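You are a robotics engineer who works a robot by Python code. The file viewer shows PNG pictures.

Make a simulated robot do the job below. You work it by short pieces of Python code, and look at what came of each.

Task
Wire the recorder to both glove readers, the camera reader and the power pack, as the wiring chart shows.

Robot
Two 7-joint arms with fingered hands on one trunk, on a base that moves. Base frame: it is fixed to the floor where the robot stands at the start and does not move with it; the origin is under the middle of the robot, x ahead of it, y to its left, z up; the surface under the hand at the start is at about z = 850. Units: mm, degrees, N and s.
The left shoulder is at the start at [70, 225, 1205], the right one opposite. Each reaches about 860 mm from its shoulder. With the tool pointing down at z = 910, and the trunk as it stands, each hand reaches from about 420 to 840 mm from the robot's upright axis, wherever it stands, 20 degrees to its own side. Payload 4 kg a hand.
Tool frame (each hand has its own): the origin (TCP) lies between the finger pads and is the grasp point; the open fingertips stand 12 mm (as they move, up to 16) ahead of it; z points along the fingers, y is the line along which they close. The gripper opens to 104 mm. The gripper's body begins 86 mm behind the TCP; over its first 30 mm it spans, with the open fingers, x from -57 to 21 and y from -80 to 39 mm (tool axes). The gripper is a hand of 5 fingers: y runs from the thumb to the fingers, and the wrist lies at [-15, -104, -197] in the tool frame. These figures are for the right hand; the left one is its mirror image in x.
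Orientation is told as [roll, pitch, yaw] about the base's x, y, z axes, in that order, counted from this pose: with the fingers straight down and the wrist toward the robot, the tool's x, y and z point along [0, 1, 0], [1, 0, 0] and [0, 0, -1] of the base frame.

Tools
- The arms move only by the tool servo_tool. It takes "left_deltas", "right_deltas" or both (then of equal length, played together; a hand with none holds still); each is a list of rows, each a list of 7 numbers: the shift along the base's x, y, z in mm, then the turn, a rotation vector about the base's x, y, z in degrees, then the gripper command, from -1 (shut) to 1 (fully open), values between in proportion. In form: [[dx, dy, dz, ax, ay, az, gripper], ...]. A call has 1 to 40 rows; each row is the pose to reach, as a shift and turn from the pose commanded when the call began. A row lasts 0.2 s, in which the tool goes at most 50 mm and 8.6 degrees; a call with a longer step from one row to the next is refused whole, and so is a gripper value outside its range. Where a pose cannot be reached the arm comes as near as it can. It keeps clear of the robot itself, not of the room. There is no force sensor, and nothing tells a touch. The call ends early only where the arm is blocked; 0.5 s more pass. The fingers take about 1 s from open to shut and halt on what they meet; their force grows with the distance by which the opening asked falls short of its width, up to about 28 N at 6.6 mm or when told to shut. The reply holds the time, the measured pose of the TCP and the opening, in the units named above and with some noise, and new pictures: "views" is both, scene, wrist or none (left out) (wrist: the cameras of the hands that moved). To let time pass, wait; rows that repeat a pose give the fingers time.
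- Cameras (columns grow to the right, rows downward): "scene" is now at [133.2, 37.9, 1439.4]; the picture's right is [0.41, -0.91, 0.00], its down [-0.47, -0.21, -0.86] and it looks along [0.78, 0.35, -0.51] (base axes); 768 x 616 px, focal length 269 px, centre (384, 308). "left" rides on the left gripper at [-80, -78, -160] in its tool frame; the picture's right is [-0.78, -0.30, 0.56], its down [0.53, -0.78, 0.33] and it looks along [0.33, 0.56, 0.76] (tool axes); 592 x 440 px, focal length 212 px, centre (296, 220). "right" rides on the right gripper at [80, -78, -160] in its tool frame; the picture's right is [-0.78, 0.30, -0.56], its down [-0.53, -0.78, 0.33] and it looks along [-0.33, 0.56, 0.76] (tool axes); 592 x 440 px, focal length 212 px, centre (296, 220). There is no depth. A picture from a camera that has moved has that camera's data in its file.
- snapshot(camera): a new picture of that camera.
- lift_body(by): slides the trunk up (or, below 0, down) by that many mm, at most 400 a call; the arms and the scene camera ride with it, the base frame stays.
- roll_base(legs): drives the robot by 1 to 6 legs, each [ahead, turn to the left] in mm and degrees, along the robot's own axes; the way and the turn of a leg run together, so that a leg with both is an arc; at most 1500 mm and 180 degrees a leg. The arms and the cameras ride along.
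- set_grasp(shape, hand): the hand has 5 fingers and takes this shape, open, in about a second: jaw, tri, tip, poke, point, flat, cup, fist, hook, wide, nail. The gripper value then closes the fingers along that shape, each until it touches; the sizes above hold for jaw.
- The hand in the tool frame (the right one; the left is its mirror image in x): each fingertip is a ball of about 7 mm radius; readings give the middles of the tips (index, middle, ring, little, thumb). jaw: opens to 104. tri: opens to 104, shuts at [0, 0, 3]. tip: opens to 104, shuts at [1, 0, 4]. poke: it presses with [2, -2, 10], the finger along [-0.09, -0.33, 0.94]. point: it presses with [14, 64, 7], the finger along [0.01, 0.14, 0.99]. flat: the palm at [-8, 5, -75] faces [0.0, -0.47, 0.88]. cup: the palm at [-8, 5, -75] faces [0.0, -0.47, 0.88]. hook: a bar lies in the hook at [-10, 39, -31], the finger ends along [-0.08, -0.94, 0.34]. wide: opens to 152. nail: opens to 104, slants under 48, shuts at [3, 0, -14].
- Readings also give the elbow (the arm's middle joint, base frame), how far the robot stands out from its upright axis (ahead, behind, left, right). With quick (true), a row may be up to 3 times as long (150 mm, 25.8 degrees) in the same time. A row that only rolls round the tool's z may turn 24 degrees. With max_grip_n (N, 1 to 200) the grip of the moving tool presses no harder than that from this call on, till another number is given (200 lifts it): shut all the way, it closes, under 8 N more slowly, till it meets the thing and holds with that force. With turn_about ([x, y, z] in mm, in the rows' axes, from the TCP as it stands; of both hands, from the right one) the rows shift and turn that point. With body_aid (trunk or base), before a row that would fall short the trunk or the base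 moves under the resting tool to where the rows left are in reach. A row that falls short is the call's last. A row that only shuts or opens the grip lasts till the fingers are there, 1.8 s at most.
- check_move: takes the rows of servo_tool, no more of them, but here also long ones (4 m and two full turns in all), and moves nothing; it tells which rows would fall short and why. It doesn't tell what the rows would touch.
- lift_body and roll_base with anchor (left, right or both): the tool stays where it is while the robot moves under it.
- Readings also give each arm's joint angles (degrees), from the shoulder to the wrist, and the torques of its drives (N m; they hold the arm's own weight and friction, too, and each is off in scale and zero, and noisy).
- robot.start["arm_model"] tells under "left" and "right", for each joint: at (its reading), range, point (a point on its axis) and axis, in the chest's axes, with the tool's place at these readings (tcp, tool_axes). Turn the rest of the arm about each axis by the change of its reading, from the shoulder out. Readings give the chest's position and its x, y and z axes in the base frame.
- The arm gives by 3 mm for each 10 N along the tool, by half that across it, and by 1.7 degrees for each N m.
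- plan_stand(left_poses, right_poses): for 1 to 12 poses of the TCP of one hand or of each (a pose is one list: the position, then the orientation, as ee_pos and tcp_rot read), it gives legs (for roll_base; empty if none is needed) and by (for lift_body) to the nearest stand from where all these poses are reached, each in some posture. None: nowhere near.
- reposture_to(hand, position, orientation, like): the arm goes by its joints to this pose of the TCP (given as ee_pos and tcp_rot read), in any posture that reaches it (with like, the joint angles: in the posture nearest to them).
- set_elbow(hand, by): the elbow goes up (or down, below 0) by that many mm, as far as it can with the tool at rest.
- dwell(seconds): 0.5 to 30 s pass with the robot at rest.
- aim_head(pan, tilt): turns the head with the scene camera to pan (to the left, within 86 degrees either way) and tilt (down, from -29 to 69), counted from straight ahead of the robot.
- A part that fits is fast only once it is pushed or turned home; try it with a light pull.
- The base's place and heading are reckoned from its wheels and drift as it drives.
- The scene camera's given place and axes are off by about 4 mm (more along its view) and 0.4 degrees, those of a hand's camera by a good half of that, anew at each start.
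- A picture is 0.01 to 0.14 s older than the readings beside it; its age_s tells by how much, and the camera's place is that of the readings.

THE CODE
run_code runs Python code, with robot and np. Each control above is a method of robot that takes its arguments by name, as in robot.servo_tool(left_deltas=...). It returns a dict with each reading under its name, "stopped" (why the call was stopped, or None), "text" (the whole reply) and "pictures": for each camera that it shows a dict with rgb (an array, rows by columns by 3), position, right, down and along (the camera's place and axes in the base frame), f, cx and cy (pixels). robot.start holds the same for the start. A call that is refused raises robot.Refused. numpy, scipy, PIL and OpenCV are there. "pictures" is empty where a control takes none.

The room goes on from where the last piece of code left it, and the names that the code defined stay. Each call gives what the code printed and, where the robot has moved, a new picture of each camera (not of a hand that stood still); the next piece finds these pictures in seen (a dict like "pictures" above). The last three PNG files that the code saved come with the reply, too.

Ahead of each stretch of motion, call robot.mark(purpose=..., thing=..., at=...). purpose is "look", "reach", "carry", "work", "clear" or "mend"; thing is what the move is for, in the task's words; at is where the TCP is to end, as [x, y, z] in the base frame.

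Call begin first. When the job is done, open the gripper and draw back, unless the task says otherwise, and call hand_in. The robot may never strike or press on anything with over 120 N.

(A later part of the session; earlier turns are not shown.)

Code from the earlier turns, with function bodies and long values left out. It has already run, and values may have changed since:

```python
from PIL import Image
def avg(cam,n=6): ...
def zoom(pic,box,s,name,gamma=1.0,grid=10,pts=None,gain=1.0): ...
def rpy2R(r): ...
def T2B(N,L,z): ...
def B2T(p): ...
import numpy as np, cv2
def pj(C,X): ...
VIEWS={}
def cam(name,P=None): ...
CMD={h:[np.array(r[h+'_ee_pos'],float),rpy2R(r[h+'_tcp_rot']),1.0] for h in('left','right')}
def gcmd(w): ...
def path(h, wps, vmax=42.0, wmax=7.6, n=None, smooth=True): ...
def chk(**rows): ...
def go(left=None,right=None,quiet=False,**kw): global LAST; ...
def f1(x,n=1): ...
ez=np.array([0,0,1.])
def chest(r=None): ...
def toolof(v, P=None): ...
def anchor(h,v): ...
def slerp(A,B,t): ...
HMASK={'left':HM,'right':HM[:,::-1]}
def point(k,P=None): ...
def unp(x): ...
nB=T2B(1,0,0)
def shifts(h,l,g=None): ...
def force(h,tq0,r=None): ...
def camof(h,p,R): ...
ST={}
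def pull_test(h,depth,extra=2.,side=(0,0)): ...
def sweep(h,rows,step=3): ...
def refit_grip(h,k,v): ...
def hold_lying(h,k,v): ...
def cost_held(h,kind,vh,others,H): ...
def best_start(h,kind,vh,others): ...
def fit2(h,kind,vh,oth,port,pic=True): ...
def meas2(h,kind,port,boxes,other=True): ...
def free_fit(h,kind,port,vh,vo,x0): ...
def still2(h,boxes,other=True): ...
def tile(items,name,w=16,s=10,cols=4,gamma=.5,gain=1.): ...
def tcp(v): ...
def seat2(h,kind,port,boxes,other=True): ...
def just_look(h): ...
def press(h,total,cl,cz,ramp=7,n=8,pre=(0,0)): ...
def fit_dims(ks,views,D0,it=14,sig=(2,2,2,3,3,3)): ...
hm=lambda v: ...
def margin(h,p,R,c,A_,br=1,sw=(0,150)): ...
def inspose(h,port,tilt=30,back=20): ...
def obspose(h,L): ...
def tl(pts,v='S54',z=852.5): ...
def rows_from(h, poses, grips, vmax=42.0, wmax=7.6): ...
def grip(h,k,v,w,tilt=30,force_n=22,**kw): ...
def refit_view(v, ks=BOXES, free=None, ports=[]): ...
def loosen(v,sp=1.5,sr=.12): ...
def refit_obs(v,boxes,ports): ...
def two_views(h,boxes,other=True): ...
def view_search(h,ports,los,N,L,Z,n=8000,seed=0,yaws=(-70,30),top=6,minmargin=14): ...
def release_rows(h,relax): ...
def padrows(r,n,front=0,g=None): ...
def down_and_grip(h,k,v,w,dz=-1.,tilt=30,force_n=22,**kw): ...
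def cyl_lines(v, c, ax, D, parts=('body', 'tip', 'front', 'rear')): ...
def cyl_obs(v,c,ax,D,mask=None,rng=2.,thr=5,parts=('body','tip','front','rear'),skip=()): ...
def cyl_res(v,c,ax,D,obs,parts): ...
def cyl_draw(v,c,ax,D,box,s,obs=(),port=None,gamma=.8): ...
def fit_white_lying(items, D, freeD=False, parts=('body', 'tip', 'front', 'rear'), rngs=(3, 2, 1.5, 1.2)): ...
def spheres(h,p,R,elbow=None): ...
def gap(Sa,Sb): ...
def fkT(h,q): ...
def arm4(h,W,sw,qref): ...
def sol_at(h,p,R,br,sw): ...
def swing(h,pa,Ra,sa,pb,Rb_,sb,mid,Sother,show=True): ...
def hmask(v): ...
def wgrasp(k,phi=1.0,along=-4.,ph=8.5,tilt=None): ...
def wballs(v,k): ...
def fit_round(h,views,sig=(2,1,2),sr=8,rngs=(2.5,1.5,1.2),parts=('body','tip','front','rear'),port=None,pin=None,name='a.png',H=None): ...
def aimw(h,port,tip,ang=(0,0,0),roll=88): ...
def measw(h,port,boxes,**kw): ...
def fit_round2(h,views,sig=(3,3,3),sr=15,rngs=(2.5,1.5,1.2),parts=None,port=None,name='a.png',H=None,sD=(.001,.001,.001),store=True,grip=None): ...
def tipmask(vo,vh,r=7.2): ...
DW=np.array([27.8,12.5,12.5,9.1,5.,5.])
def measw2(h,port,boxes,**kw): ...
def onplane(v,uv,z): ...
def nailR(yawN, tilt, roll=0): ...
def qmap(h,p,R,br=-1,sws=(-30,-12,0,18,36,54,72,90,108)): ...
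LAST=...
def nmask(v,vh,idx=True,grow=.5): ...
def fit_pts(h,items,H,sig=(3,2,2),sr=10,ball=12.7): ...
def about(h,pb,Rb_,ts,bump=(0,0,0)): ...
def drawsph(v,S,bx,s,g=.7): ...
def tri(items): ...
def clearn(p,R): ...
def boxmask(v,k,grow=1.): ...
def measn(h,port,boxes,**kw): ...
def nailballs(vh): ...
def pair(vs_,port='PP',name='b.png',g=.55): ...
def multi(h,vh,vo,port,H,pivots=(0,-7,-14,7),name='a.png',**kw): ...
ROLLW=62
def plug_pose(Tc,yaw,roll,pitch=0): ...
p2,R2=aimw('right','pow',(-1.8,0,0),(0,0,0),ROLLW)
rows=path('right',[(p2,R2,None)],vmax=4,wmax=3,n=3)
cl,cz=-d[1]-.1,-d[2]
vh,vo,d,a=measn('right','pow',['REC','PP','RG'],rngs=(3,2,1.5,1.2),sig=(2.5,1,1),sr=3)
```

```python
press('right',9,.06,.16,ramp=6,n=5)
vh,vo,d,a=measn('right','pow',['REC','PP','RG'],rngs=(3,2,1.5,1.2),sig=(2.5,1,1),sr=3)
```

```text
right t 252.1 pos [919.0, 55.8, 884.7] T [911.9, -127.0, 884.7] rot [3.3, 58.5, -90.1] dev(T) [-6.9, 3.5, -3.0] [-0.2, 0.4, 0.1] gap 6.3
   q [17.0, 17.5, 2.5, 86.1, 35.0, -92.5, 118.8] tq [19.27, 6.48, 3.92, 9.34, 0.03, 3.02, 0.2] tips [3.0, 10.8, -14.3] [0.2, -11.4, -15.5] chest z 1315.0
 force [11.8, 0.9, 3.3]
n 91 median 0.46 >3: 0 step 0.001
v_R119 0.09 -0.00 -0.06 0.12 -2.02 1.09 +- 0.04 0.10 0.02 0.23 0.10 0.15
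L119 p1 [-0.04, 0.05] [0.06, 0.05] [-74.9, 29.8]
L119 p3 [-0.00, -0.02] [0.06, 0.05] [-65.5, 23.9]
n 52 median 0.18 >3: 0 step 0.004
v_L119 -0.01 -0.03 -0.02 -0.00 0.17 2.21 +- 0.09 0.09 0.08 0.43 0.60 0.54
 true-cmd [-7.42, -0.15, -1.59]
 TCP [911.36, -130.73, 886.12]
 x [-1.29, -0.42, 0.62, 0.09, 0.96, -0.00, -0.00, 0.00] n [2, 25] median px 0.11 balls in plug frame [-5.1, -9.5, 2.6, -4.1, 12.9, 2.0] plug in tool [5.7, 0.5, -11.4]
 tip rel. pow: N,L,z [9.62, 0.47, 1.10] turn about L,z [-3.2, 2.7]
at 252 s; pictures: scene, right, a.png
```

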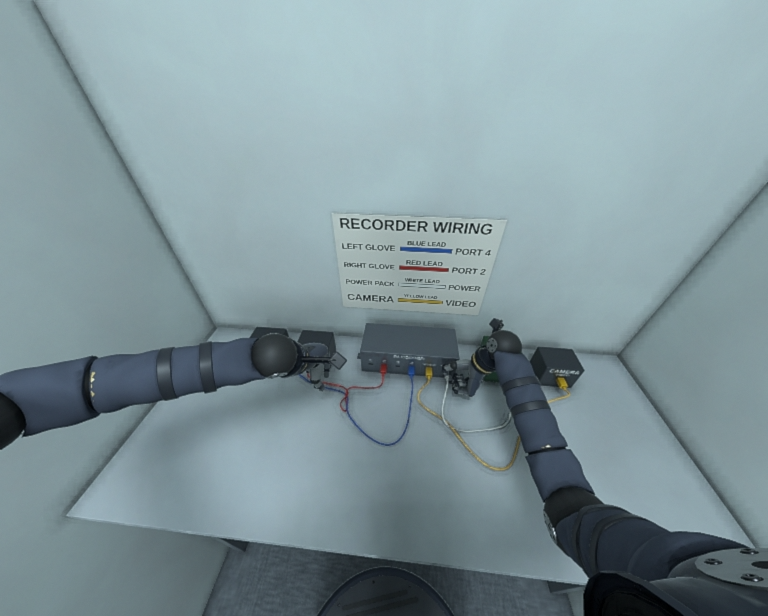

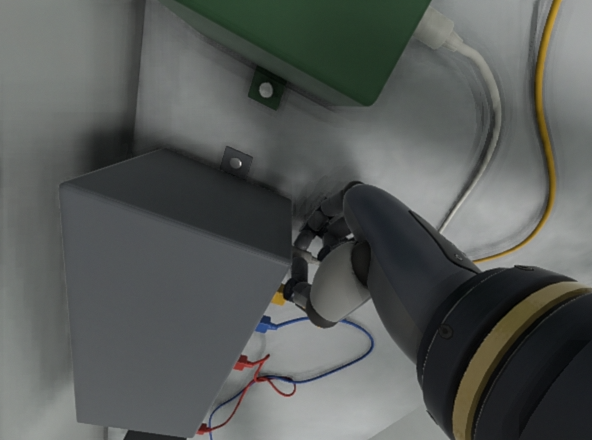

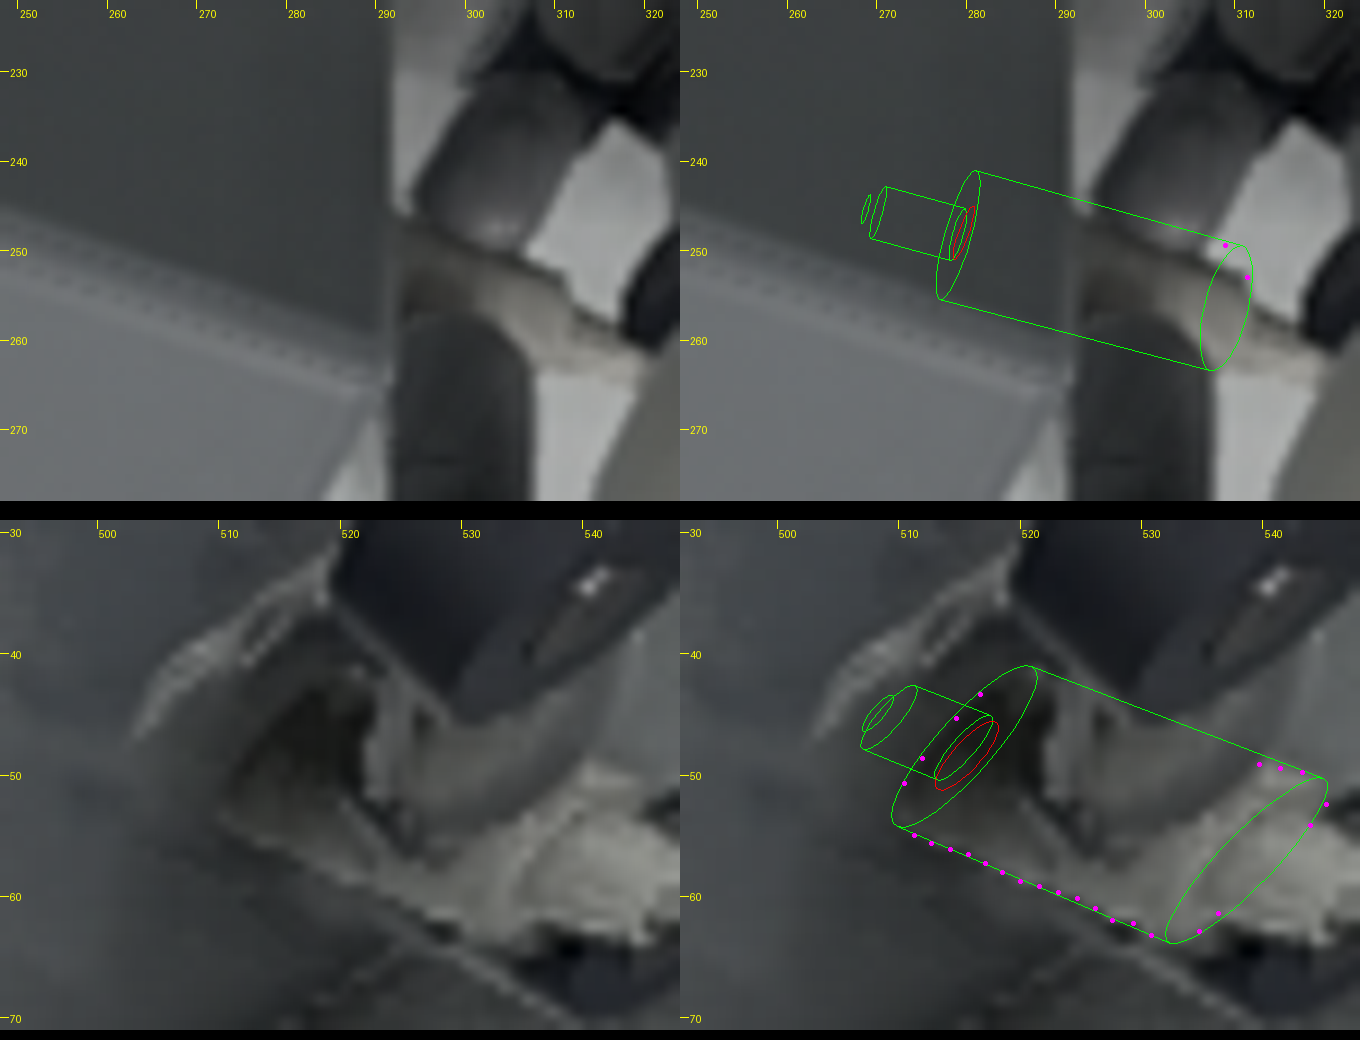

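```python
pull_test('right',10.1,2.0,(.3,.6));print(' force',f1(force('right',ST['tq0'])[0]))
vh,vo=two_views('right',['REC','PP','RG']);print(' TCP',f1(B2T(toolof(vh)[0]),2))
cc=point('pow')-nB*DW[0]/2;W=Image.new('RGB',(1344,1008))
for i,v_ in enumerate((vo,vh)):
    u=pj(cam(v_),np.array([cc]))[0][0].astype(int);bx=np.r_[u-[32,24],u+[32,24]]
    W.paste(zoom(VIEWS[v_]['pic'],bx,10.5,None,.5),(0,504*i));W.paste(cyl_draw(v_,cc,nB,DW,bx,10.5,(),'pow',.5),(672,504*i))
W.save('a.png')
```

```text
right t 253.5 pos [915.2, 55.1, 885.0] T [908.0, -127.0, 885.0] rot [4.2, 58.6, -89.2] dev(T) [1.7, 4.1, -0.6] [-0.2, -0.1, 0.3] gap 5.8
   q [15.5, 17.5, 2.9, 88.2, 35.0, -92.4, 119.0] tq [9.05, 4.36, 0.9, 6.28, 0.85, -0.96, -0.18] tips [3.2, 8.9, -13.9] [3.2, -12.6, -15.0] chest z 1314.6
 force [-5.9, 0.5, -0.9]
n 86 median 0.61 >3: 0 step 0.001
v_R120 0.15 -0.04 -0.01 -0.07 -2.71 1.04 +- 0.04 0.10 0.02 0.22 0.10 0.16
L120 p1 [-0.10, -0.01] [0.06, 0.05] [-77.5, 30.1]
L120 p3 [0.14, -0.20] [0.07, 0.06] [-63.4, 21.8]
n 53 median 0.26 >3: 0 step 0.024
v_L120 -0.03 -0.08 -0.01 1.71 -0.44 0.54 +- 0.09 0.09 0.09 0.44 0.60 0.56
 true-cmd [1.90, 0.80, 0.28]
 TCP [908.26, -130.32, 885.85]
at 254 s; pictures: scene, right, a.png
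```

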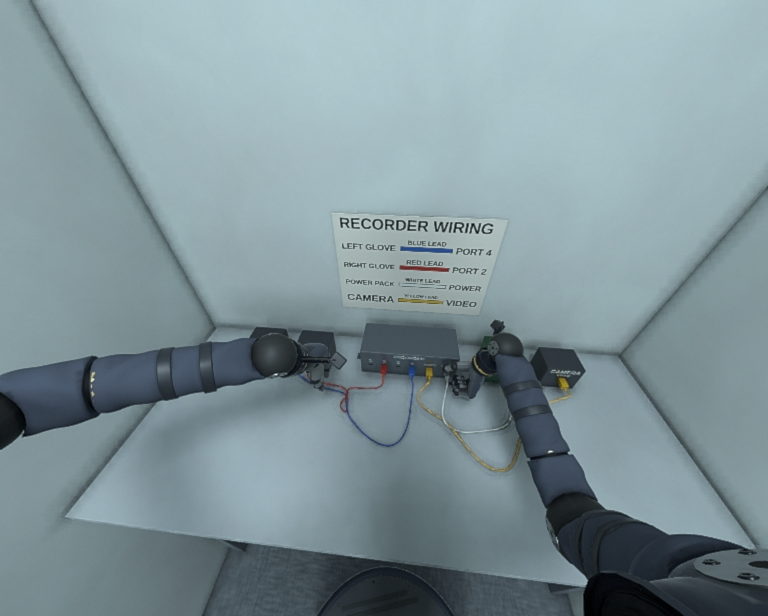

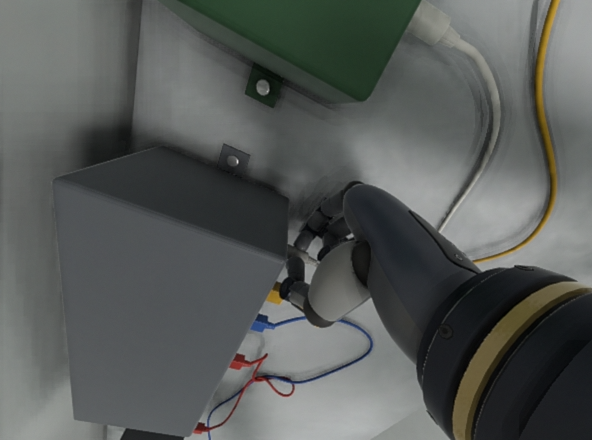

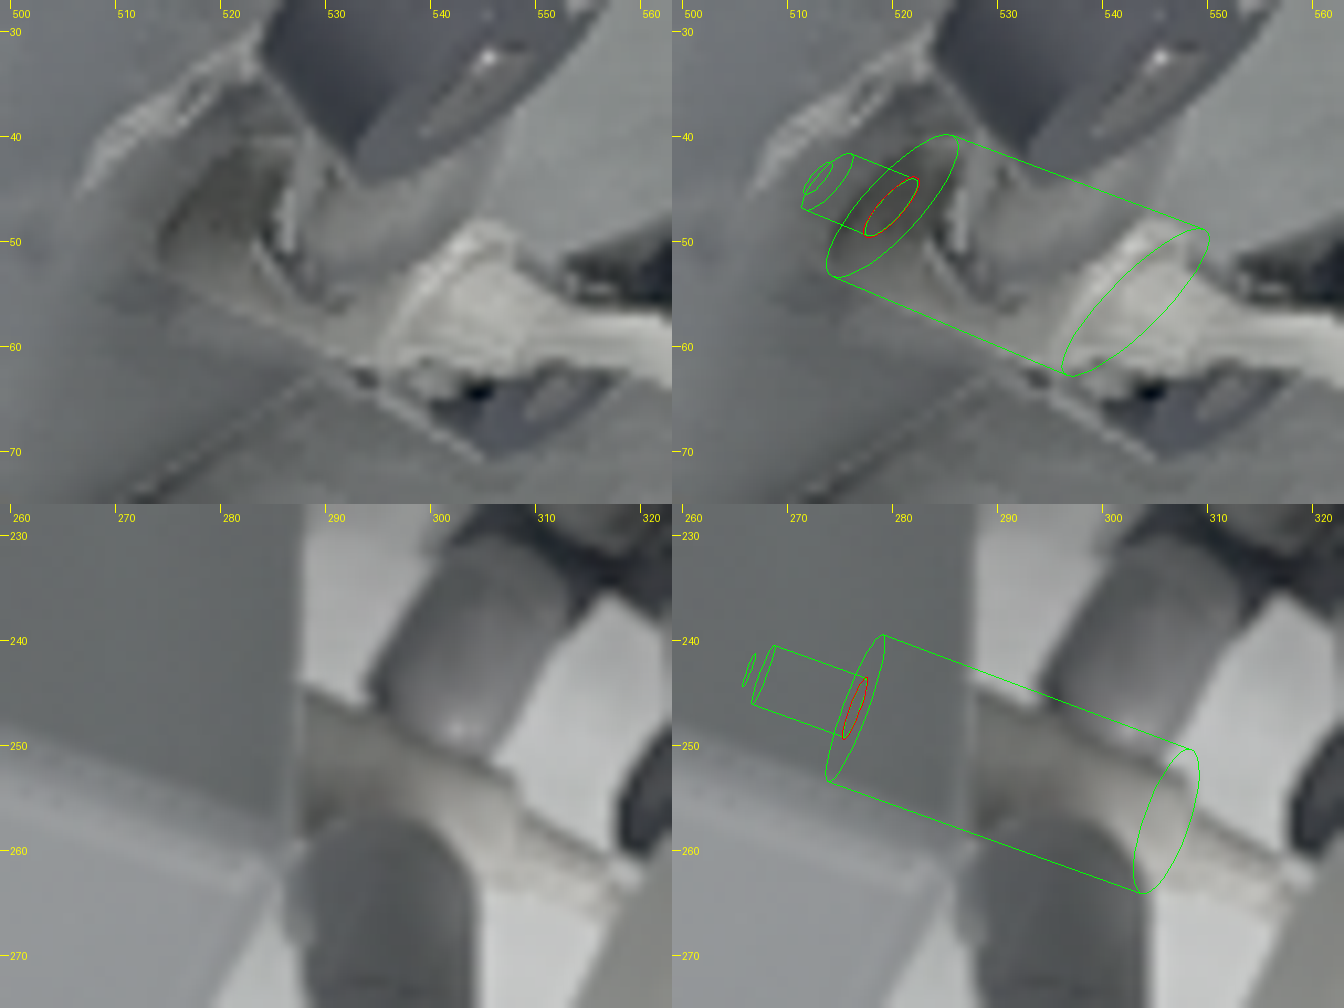

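```python
g=gcmd(19);pc,Rc,_=CMD['right'];d0=T2B(3,0,.4);zt=Rc[:,2]
rel=np.array([np.r_[d0,0,0,0,-1],np.r_[d0,0,0,0,g],np.r_[d0-6*zt,0,0,0,g],np.r_[d0-17*zt-3*nB,0,0,0,g],np.r_[d0-27*zt-10*nB+6*ez,0,0,0,g]])
robot.mark(purpose='clear',thing='white lead: plug in the POWER socket',at=(pc+rel[-1,:3]).tolist())
go(right=rel)
OBSP=['p1','p3'];vh,vo=two_views('right',['REC','PP','RG'])
W=Image.new('RGB',(1344,1008))
for i,v_ in enumerate((vo,vh)):
    u=pj(cam(v_),np.array([cc]))[0][0].astype(int);bx=np.r_[u-[32,24],u+[32,24]]
    W.paste(zoom(VIEWS[v_]['pic'],bx,10.5,None,.6),(0,504*i));W.paste(cyl_draw(v_,cc,nB,DW,bx,10.5,(),'pow',.6),(672,504*i))
W.save('a.png');zoom(VIEWS[vo]['pic'],np.array([330,10,580,190]),5,'b.png',.7,grid=50);
```

```text
right t 255.8 pos [905.3, 30.0, 905.1] T [893.4, -149.6, 905.1] rot [4.0, 58.6, -88.9] dev(T) [0.2, 3.7, -0.8] [-0.2, 0.0, 0.7] gap 19.1
   q [13.2, 19.7, 5.7, 93.7, 37.4, -96.8, 119.2] tq [11.08, 6.07, 2.21, 7.14, 0.54, 0.23, -0.06] tips [2.5, 17.0, -12.6] [3.4, -17.7, -14.7] chest z 1314.7
n 114 median 0.44 >3: 0 step 0.0
v_R121 -0.01 -0.08 -0.14 -0.37 -2.02 1.15 +- 0.03 0.08 0.02 0.22 0.10 0.18
L121 p1 [0.00, 0.03] [0.06, 0.05] [-73.6, 26.7]
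L121 p3 [0.05, 0.02] [0.06, 0.05] [-71.1, 27.5]
n 58 median 0.21 >3: 0 step 0.003
v_L121 -0.05 -0.06 -0.08 0.69 0.74 0.77 +- 0.09 0.09 0.06 0.41 0.54 0.50
 true-cmd [-0.58, 0.76, 1.47]
at 256 s; pictures: scene, right, a.png, b.png
```

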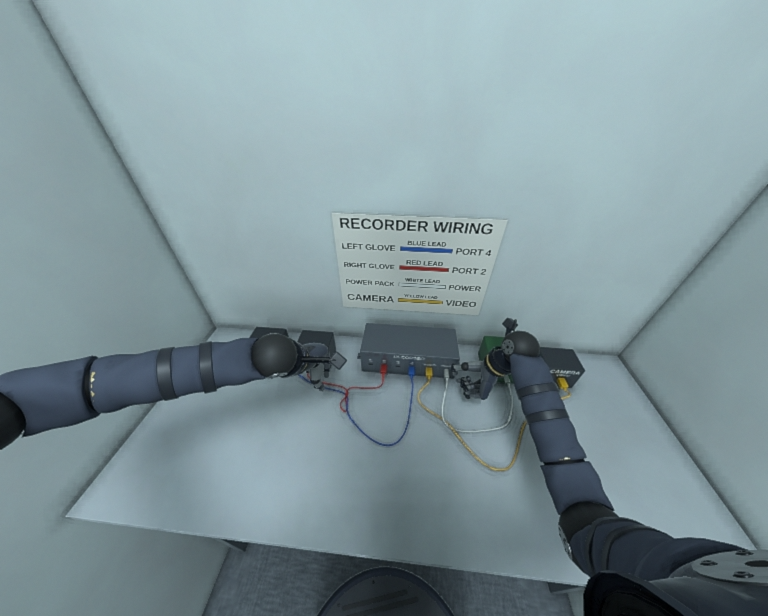

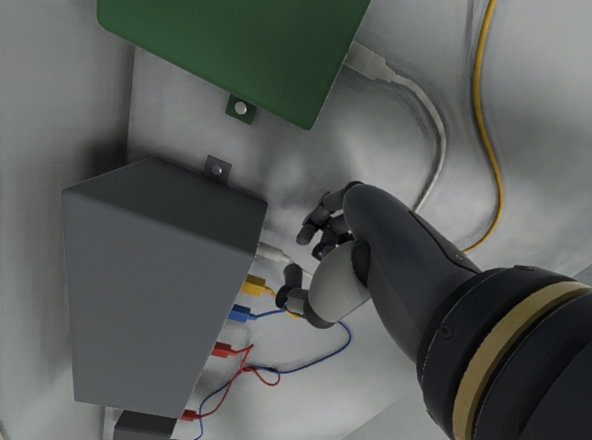

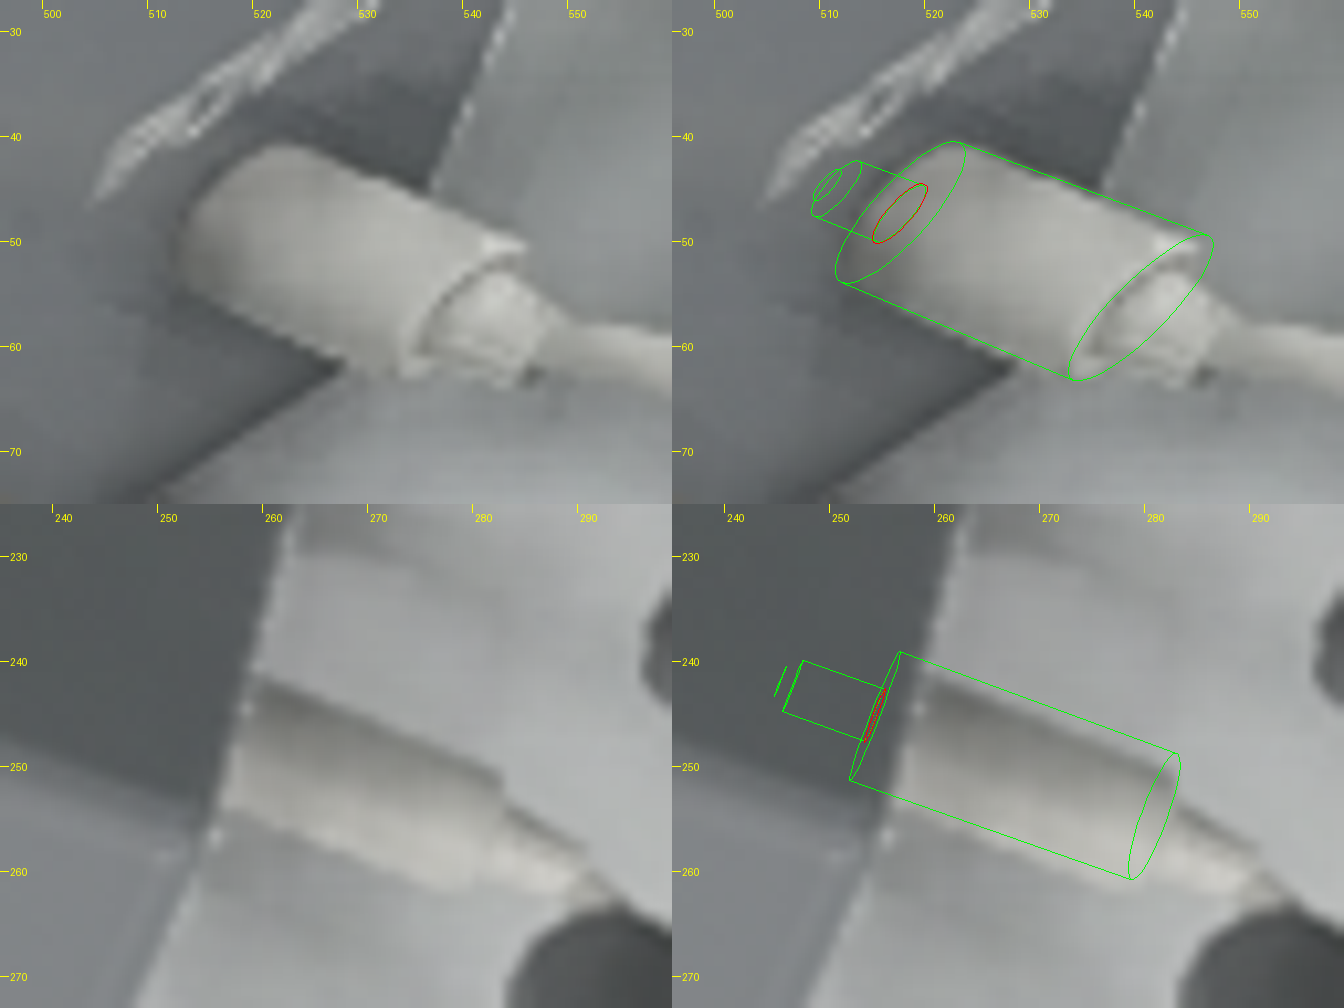

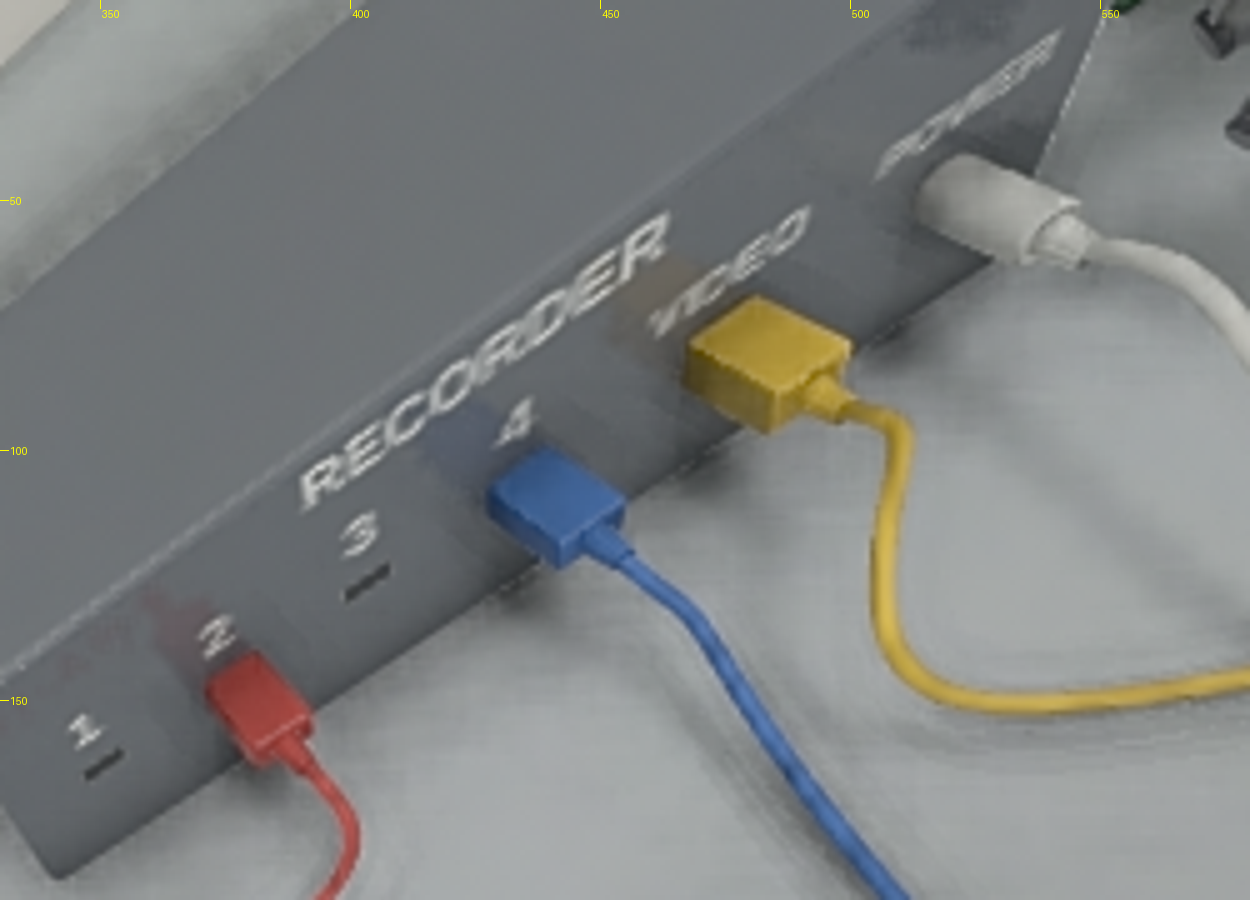

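```python
ch,A=chest()
hmL=cv2.dilate(HMASK['left'].astype(np.uint8),np.ones((31,31)))>0;hmR=cv2.dilate(HMASK['right'].astype(np.uint8),np.ones((31,31)))>0
print([f1(B2T(point(k))) for k in('LG','RG')])
for T,e in [((690,260,1000),(-4,3,10)),((660,260,990),(10,3,10)),((660,300,990),(5,0,10)),((640,280,990),(0,-10,10)),((640,330,980),(0,-15,15))]:
    C=camof('left',T2B(*T),rpy2R(e));u,z=pj(C,np.array([point(k)-12*nB for k in('LG','RG','p2','pow')]));print(T,e,[(f1(q,0),bool(hmL[int(np.clip(q[1],0,439)),int(np.clip(q[0],0,591))])) for q in u],f1(z,0))
pc,Rc=CMD['right'][:2]
for T,R_ in [((740,-300,990),nailR(50,15,35)),((720,-330,990),nailR(70,10,15)),((740,-340,990),nailR(40,15,30))]:
    C=camof('right',T2B(*T),R_);u,z=pj(C,np.array([point(k)-12*nB for k in('CAM','PP','pow')]));print(T,[(f1(q,0),bool(hmR[int(np.clip(q[1],0,439)),int(np.clip(q[0],0,591))])) for q in u],f1(z,0));qmap('right',T2B(*T),R_,sws=(0,18,36,54))
```

```text
['[927.5, 404.4, 891.9]', '[927.5, 254.2, 891.9]']
(690, 260, 1000) (-4, 3, 10) [('[229, 207]', True), ('[287, 163]', False), ('[393, 83]', False), ('[514, -9]', False)] [436, 397, 340, 293]
(660, 260, 990) (10, 3, 10) [('[243, 196]', True), ('[287, 143]', False), ('[384, 27]', False), ('[530, -147]', False)] [463, 397, 301, 221]
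(660, 300, 990) (5, 0, 10) [('[253, 188]', True), ('[305, 136]', False), ('[413, 28]', False), ('[560, -119]', False)] [449, 392, 310, 241]
(640, 280, 990) (0, -10, 10) [('[255, 203]', True), ('[307, 161]', False), ('[404, 83]', False), ('[517, -9]', False)] [486, 439, 371, 315]
(640, 330, 980) (0, -15, 15) [('[284, 188]', True), ('[343, 146]', False), ('[462, 60]', False), ('[617, -52]', False)] [469, 413, 332, 265]
(740, -300, 990) [('[366, 87]', False), ('[257, 110]', False), ('[125, 137]', False)] [287, 274, 260]
  36:[47, -112, 65] m3 | 54:[57, -99, 75] m16
(720, -330, 990) [('[353, 153]', False), ('[268, 130]', False), ('[142, 95]', False)] [368, 323, 274]
  18:[26, -111, 19] m4 | 36:[36, -102, 34] m9 | 54:[44, -91, 48] m9
(740, -340, 990) [('[306, 97]', False), ('[204, 136]', False), ('[72, 186]', False)] [297, 276, 254]
  36:[41, -110, 67] m5 | 54:[51, -98, 79] m17
at 256 s; pictures: none, as the robot has not moved
```

```python
pLe,RLe=T2B(680,285,1000),rpy2R([2,-4,4]);pRe,RRe=T2B(750,-290,965),nailR(38,12,38)
u,z=pj(camof('left',pLe,RLe),np.array([point(k)-12*nB for k in('LG','RG')]));print(u)
for sw in(84,96,108): s_=sol_at('left',pLe,RLe,1,sw);print(sw,f1(s_[1],0),f1(B2T(ch+A@s_[3]),0))
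qmap('right',pRe,RRe,sws=(0,18,36,54))
for sw in(18,36,54): s_=sol_at('right',pRe,RRe,-1,sw);print(sw,f1(B2T(ch+A@s_[3]),0))
print(f1(B2T(np.array(LAST['left_elbow']))),f1(B2T(np.array(LAST['right_elbow']))))
rowsR=path('right',[(pc+T2B(-28,-18,34),slerp(Rc,RRe,.15),CMD['right'][2]),(pRe,RRe,1.)],vmax=32)
rowsL=path('left',[(pLe,RLe,1.)],n=len(rowsR));print(len(rowsR),len(rowsL));sweep('right',rowsR,2);print(rowsR[:,6].round(2));r=chk(left=rowsL,right=rowsR)
```

```text
[[249.4 217.6]
 [299.9 168.2]]
84 [47, 66, -69, 131, -146, 58, -131] [340, 522, 1217]
96 [74, 67, -99, 131, -149, 52, -119] [363, 531, 1270]
108 [97, 63, -126, 131, -153, 46, -106] [390, 528, 1323]
  36:[43, -111, 75] m4 | 54:[54, -99, 86] m16
18 [459, -383, 1025]
36 [455, -407, 1040]
54 [453, -471, 1094]
[528.9, 445.0, 1263.1] [550.9, -309.5, 1016.3]
9 9
[888, -156, 913] wrist [839, -261, 1104] cam [938, -266, 1067] low 44
[854, -180, 945] wrist [813, -279, 1141] cam [912, -272, 1107] low 77
[809, -222, 959] wrist [778, -308, 1162] cam [875, -282, 1132] low 93
[769, -267, 964] wrist [744, -337, 1175] cam [835, -292, 1146] low 100
[750, -290, 965] wrist [728, -352, 1178] cam [813, -298, 1149] low 101
[-0.6 -0.6 -0.6 -0.5 -0.2  0.2  0.6  0.9  1. ]
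every row is in reach
left fingertips at the last pose, as now bent (base frame): [[626.0, 416.0, 999.0], [601.0, 422.0, 1047.0], [595.0, 437.0, 1057.0], [593.0, 448.0, 1064.0], [590.0, 413.0, 997.0]]
right fingertips at the last pose, as now bent (base frame): [[808.0, -146.0, 965.0], [797.0, -162.0, 1002.0], [787.0, -176.0, 1007.0], [780.0, -186.0, 1012.0], [787.0, -130.0, 988.0]]
at 256 s; pictures: scene
```

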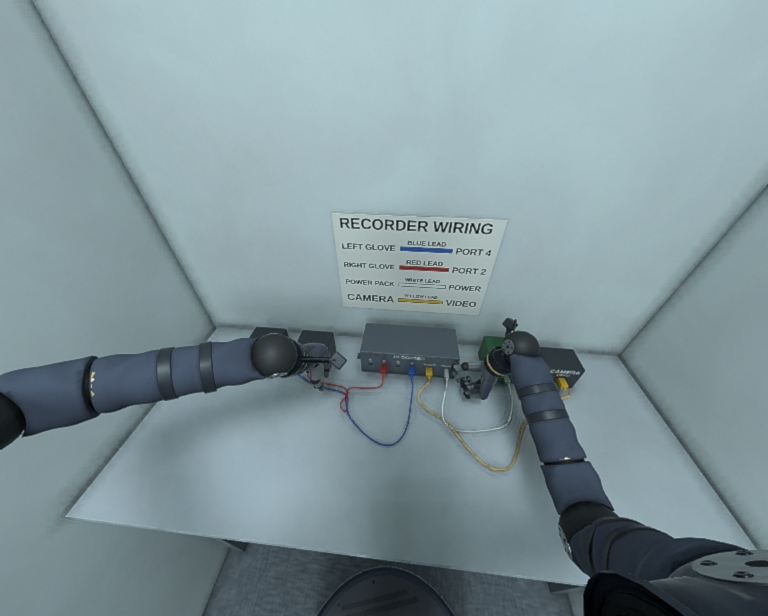

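```python
pLe,RLe=T2B(680,285,1000),rpy2R([10,-2,19])
print(pj(camof('left',pLe,RLe),np.array([point(k)-12*nB for k in('LG','RG')]))[0],[f1(B2T(ch+A@sol_at('left',pLe,RLe,1,sw)[3]),0) for sw in(84,96,108)])
rowsL=path('left',[(pLe,RLe,1.)],n=len(rowsR));r=robot.check_move(left_deltas=rowsL.tolist(),right_deltas=rowsR.tolist());print(r['text'][:60])
if r['text'].startswith('every row'):
    robot.mark(purpose='clear',thing='both hands, away from the wired recorder',at=pRe.tolist())
    go(left=rowsL,right=rowsR);print(f1(B2T(np.array(LAST['left_elbow']))),f1(B2T(np.array(LAST['right_elbow']))))
    s=avg('scene',6);l=avg('left',6);r_=avg('right',6)
    zoom(s,np.array([225,200,605,490]),3.6,'a.png',.85,grid=50);zoom(l,np.array([220,60,480,250]),5,'b.png',.7,grid=50);zoom(r_,np.array([0,40,400,280]),3.3,'c.png',.7,grid=50)
```

```text
[[273.2 185.2]
 [328.4 136.5]] ['[402, 510, 1218]', '[426, 514, 1272]', '[452, 505, 1325]']
every row is in reach
left fingertips at the last pose, as n
left t 258.0 pos [606.6, 412.9, 1000.8] T [676.3, 284.8, 1000.8] rot [9.9, -2.3, 19.2] dev(T) [-3.7, -0.2, 0.8] [-0.1, -0.3, 0.2] gap 97.6
   q [80.6, 56.2, -107.2, 133.4, -153.0, 76.0, -100.1] tq [14.32, 1.37, 5.71, 1.55, -0.62, 0.02, 0.07] tips [0.6, 58.8, 1.8] [-0.4, -59.2, 1.6] chest z 1315.1
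right t 258.0 pos [791.6, -132.0, 964.4] T [749.9, -285.9, 964.4] rot [12.1, 37.7, -40.0] dev(T) [-0.1, 4.1, -0.6] [-0.2, -0.2, 0.5] gap 99.1
   q [-18.1, 49.5, 17.5, 121.7, 55.7, -95.4, 88.8] tq [4.23, 11.34, 5.38, 4.66, 0.19, 0.23, -0.06] tips [-0.5, 57.6, 2.1] [1.2, -59.0, 1.9] chest z 1315.1
[426.7, 514.7, 1276.8] [455.4, -483.5, 1109.5]
at 260 s; pictures: scene, right, left, a.png, b.png, c.png
```

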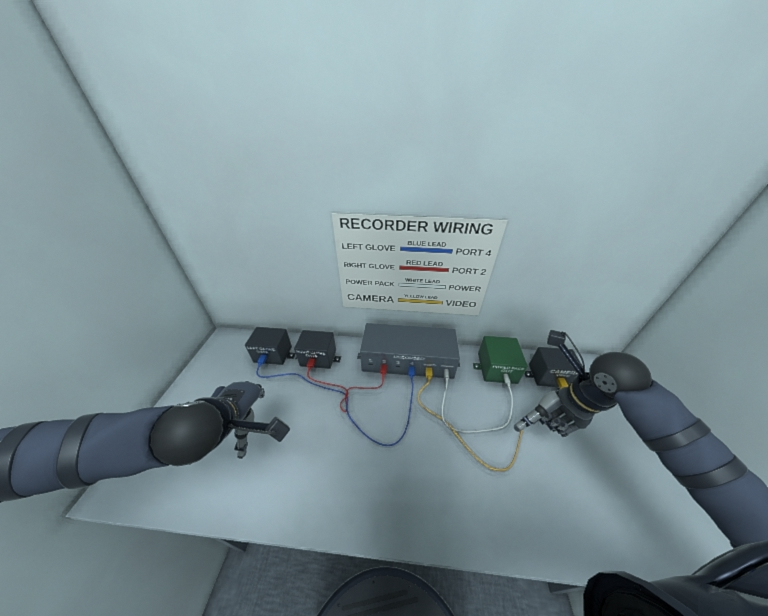

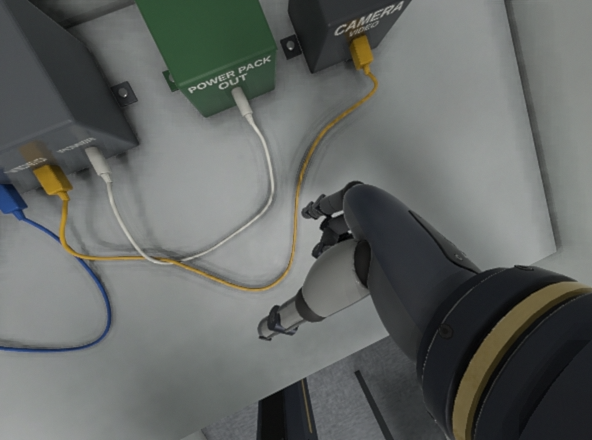

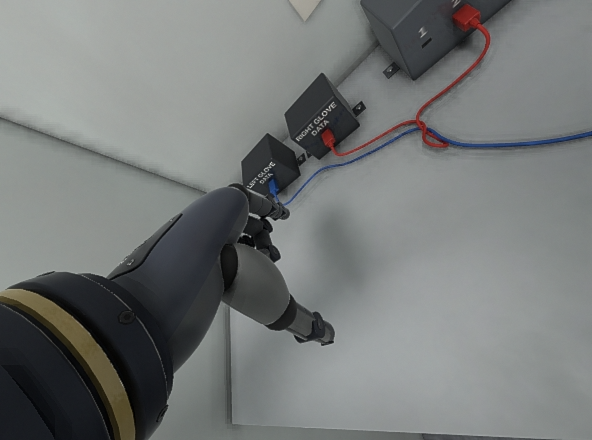

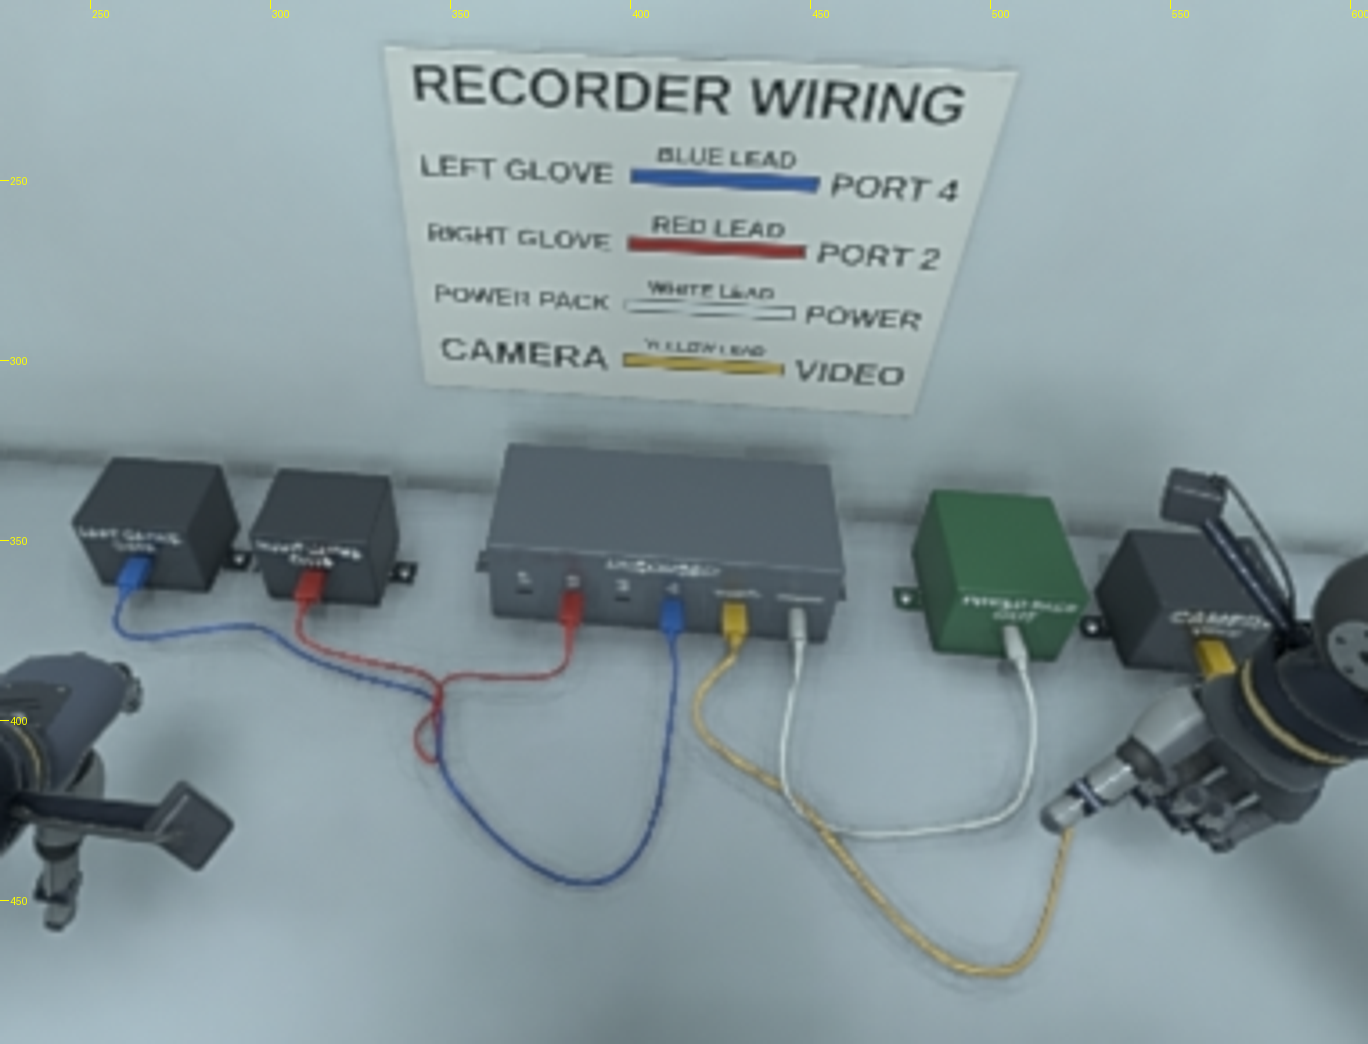

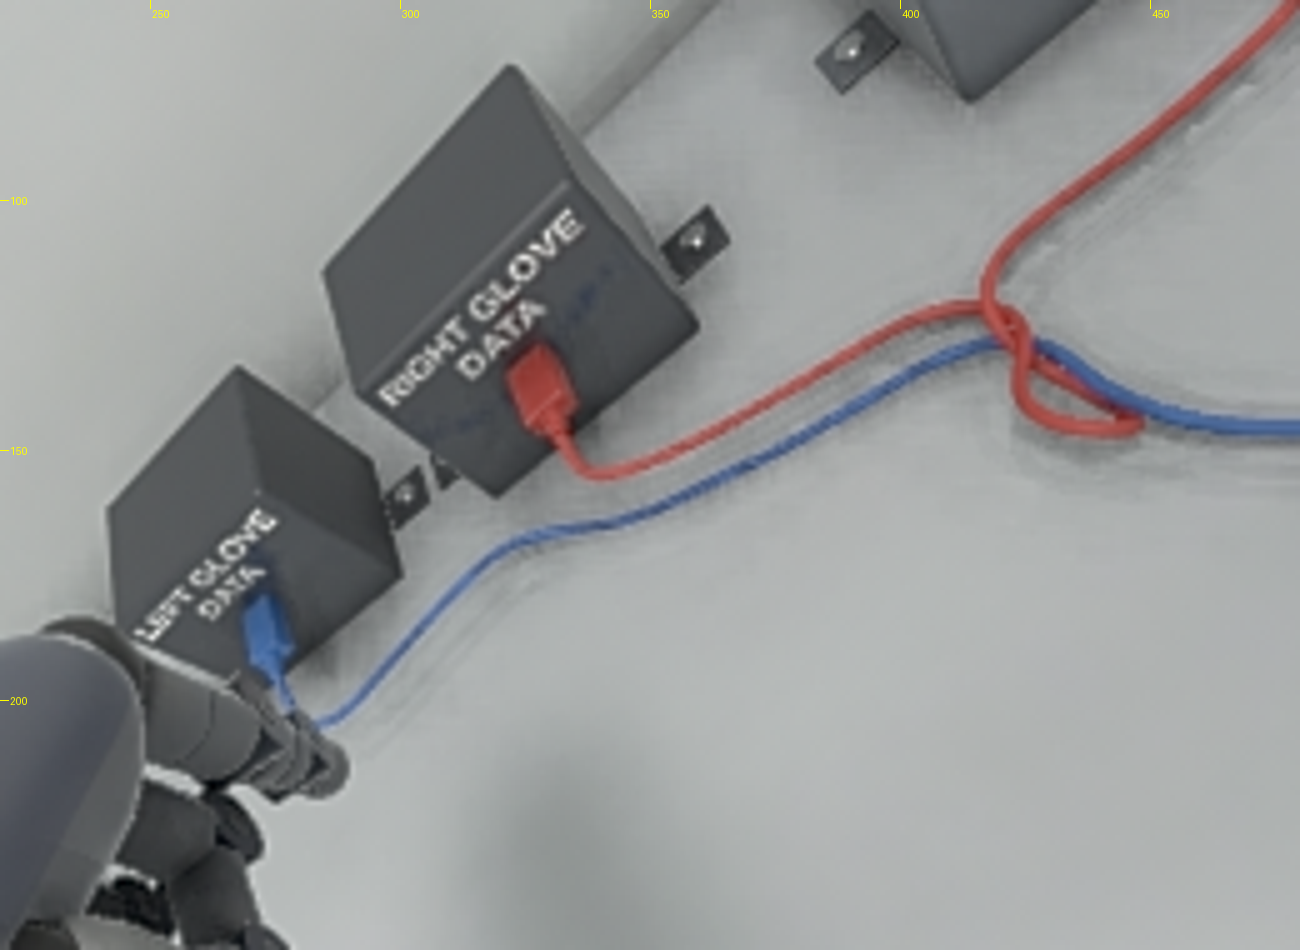

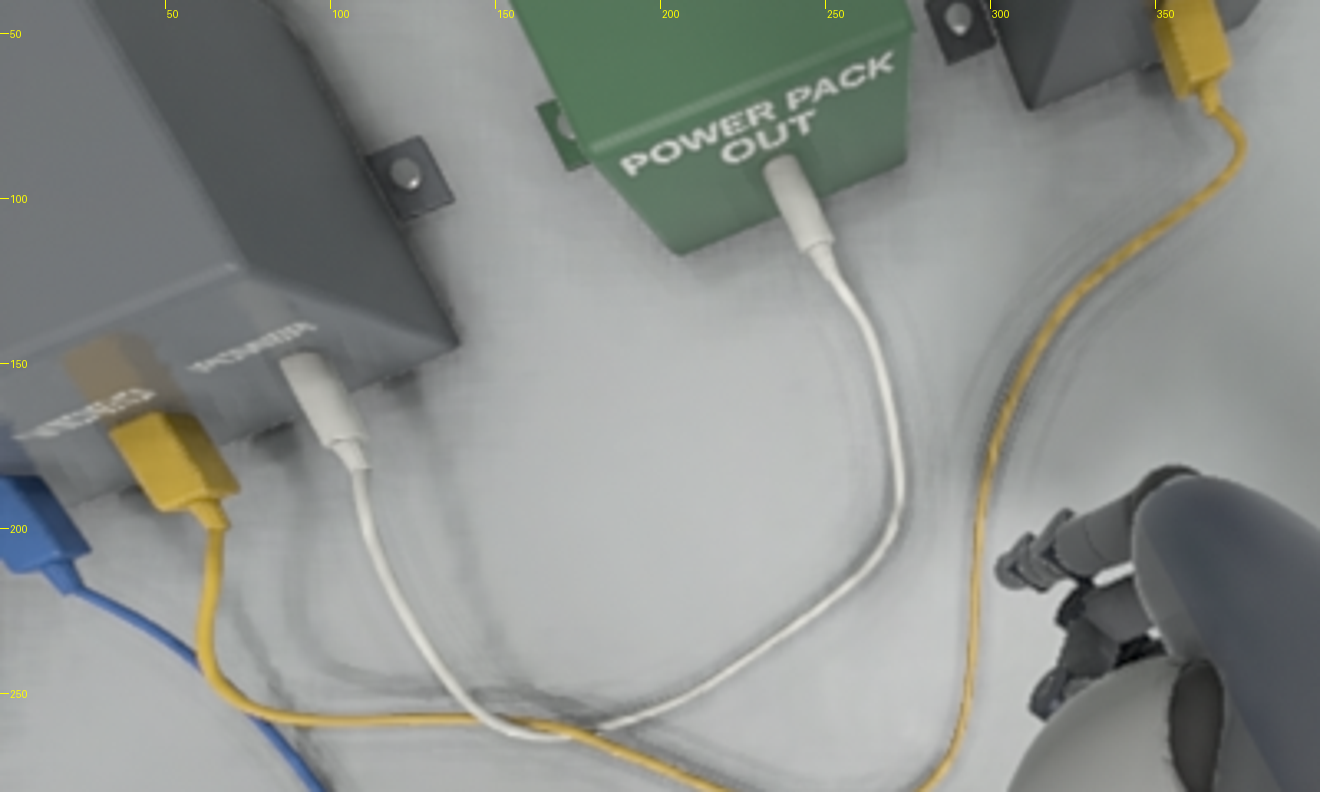

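Request:
hand_in()

```text
Handed in.
```

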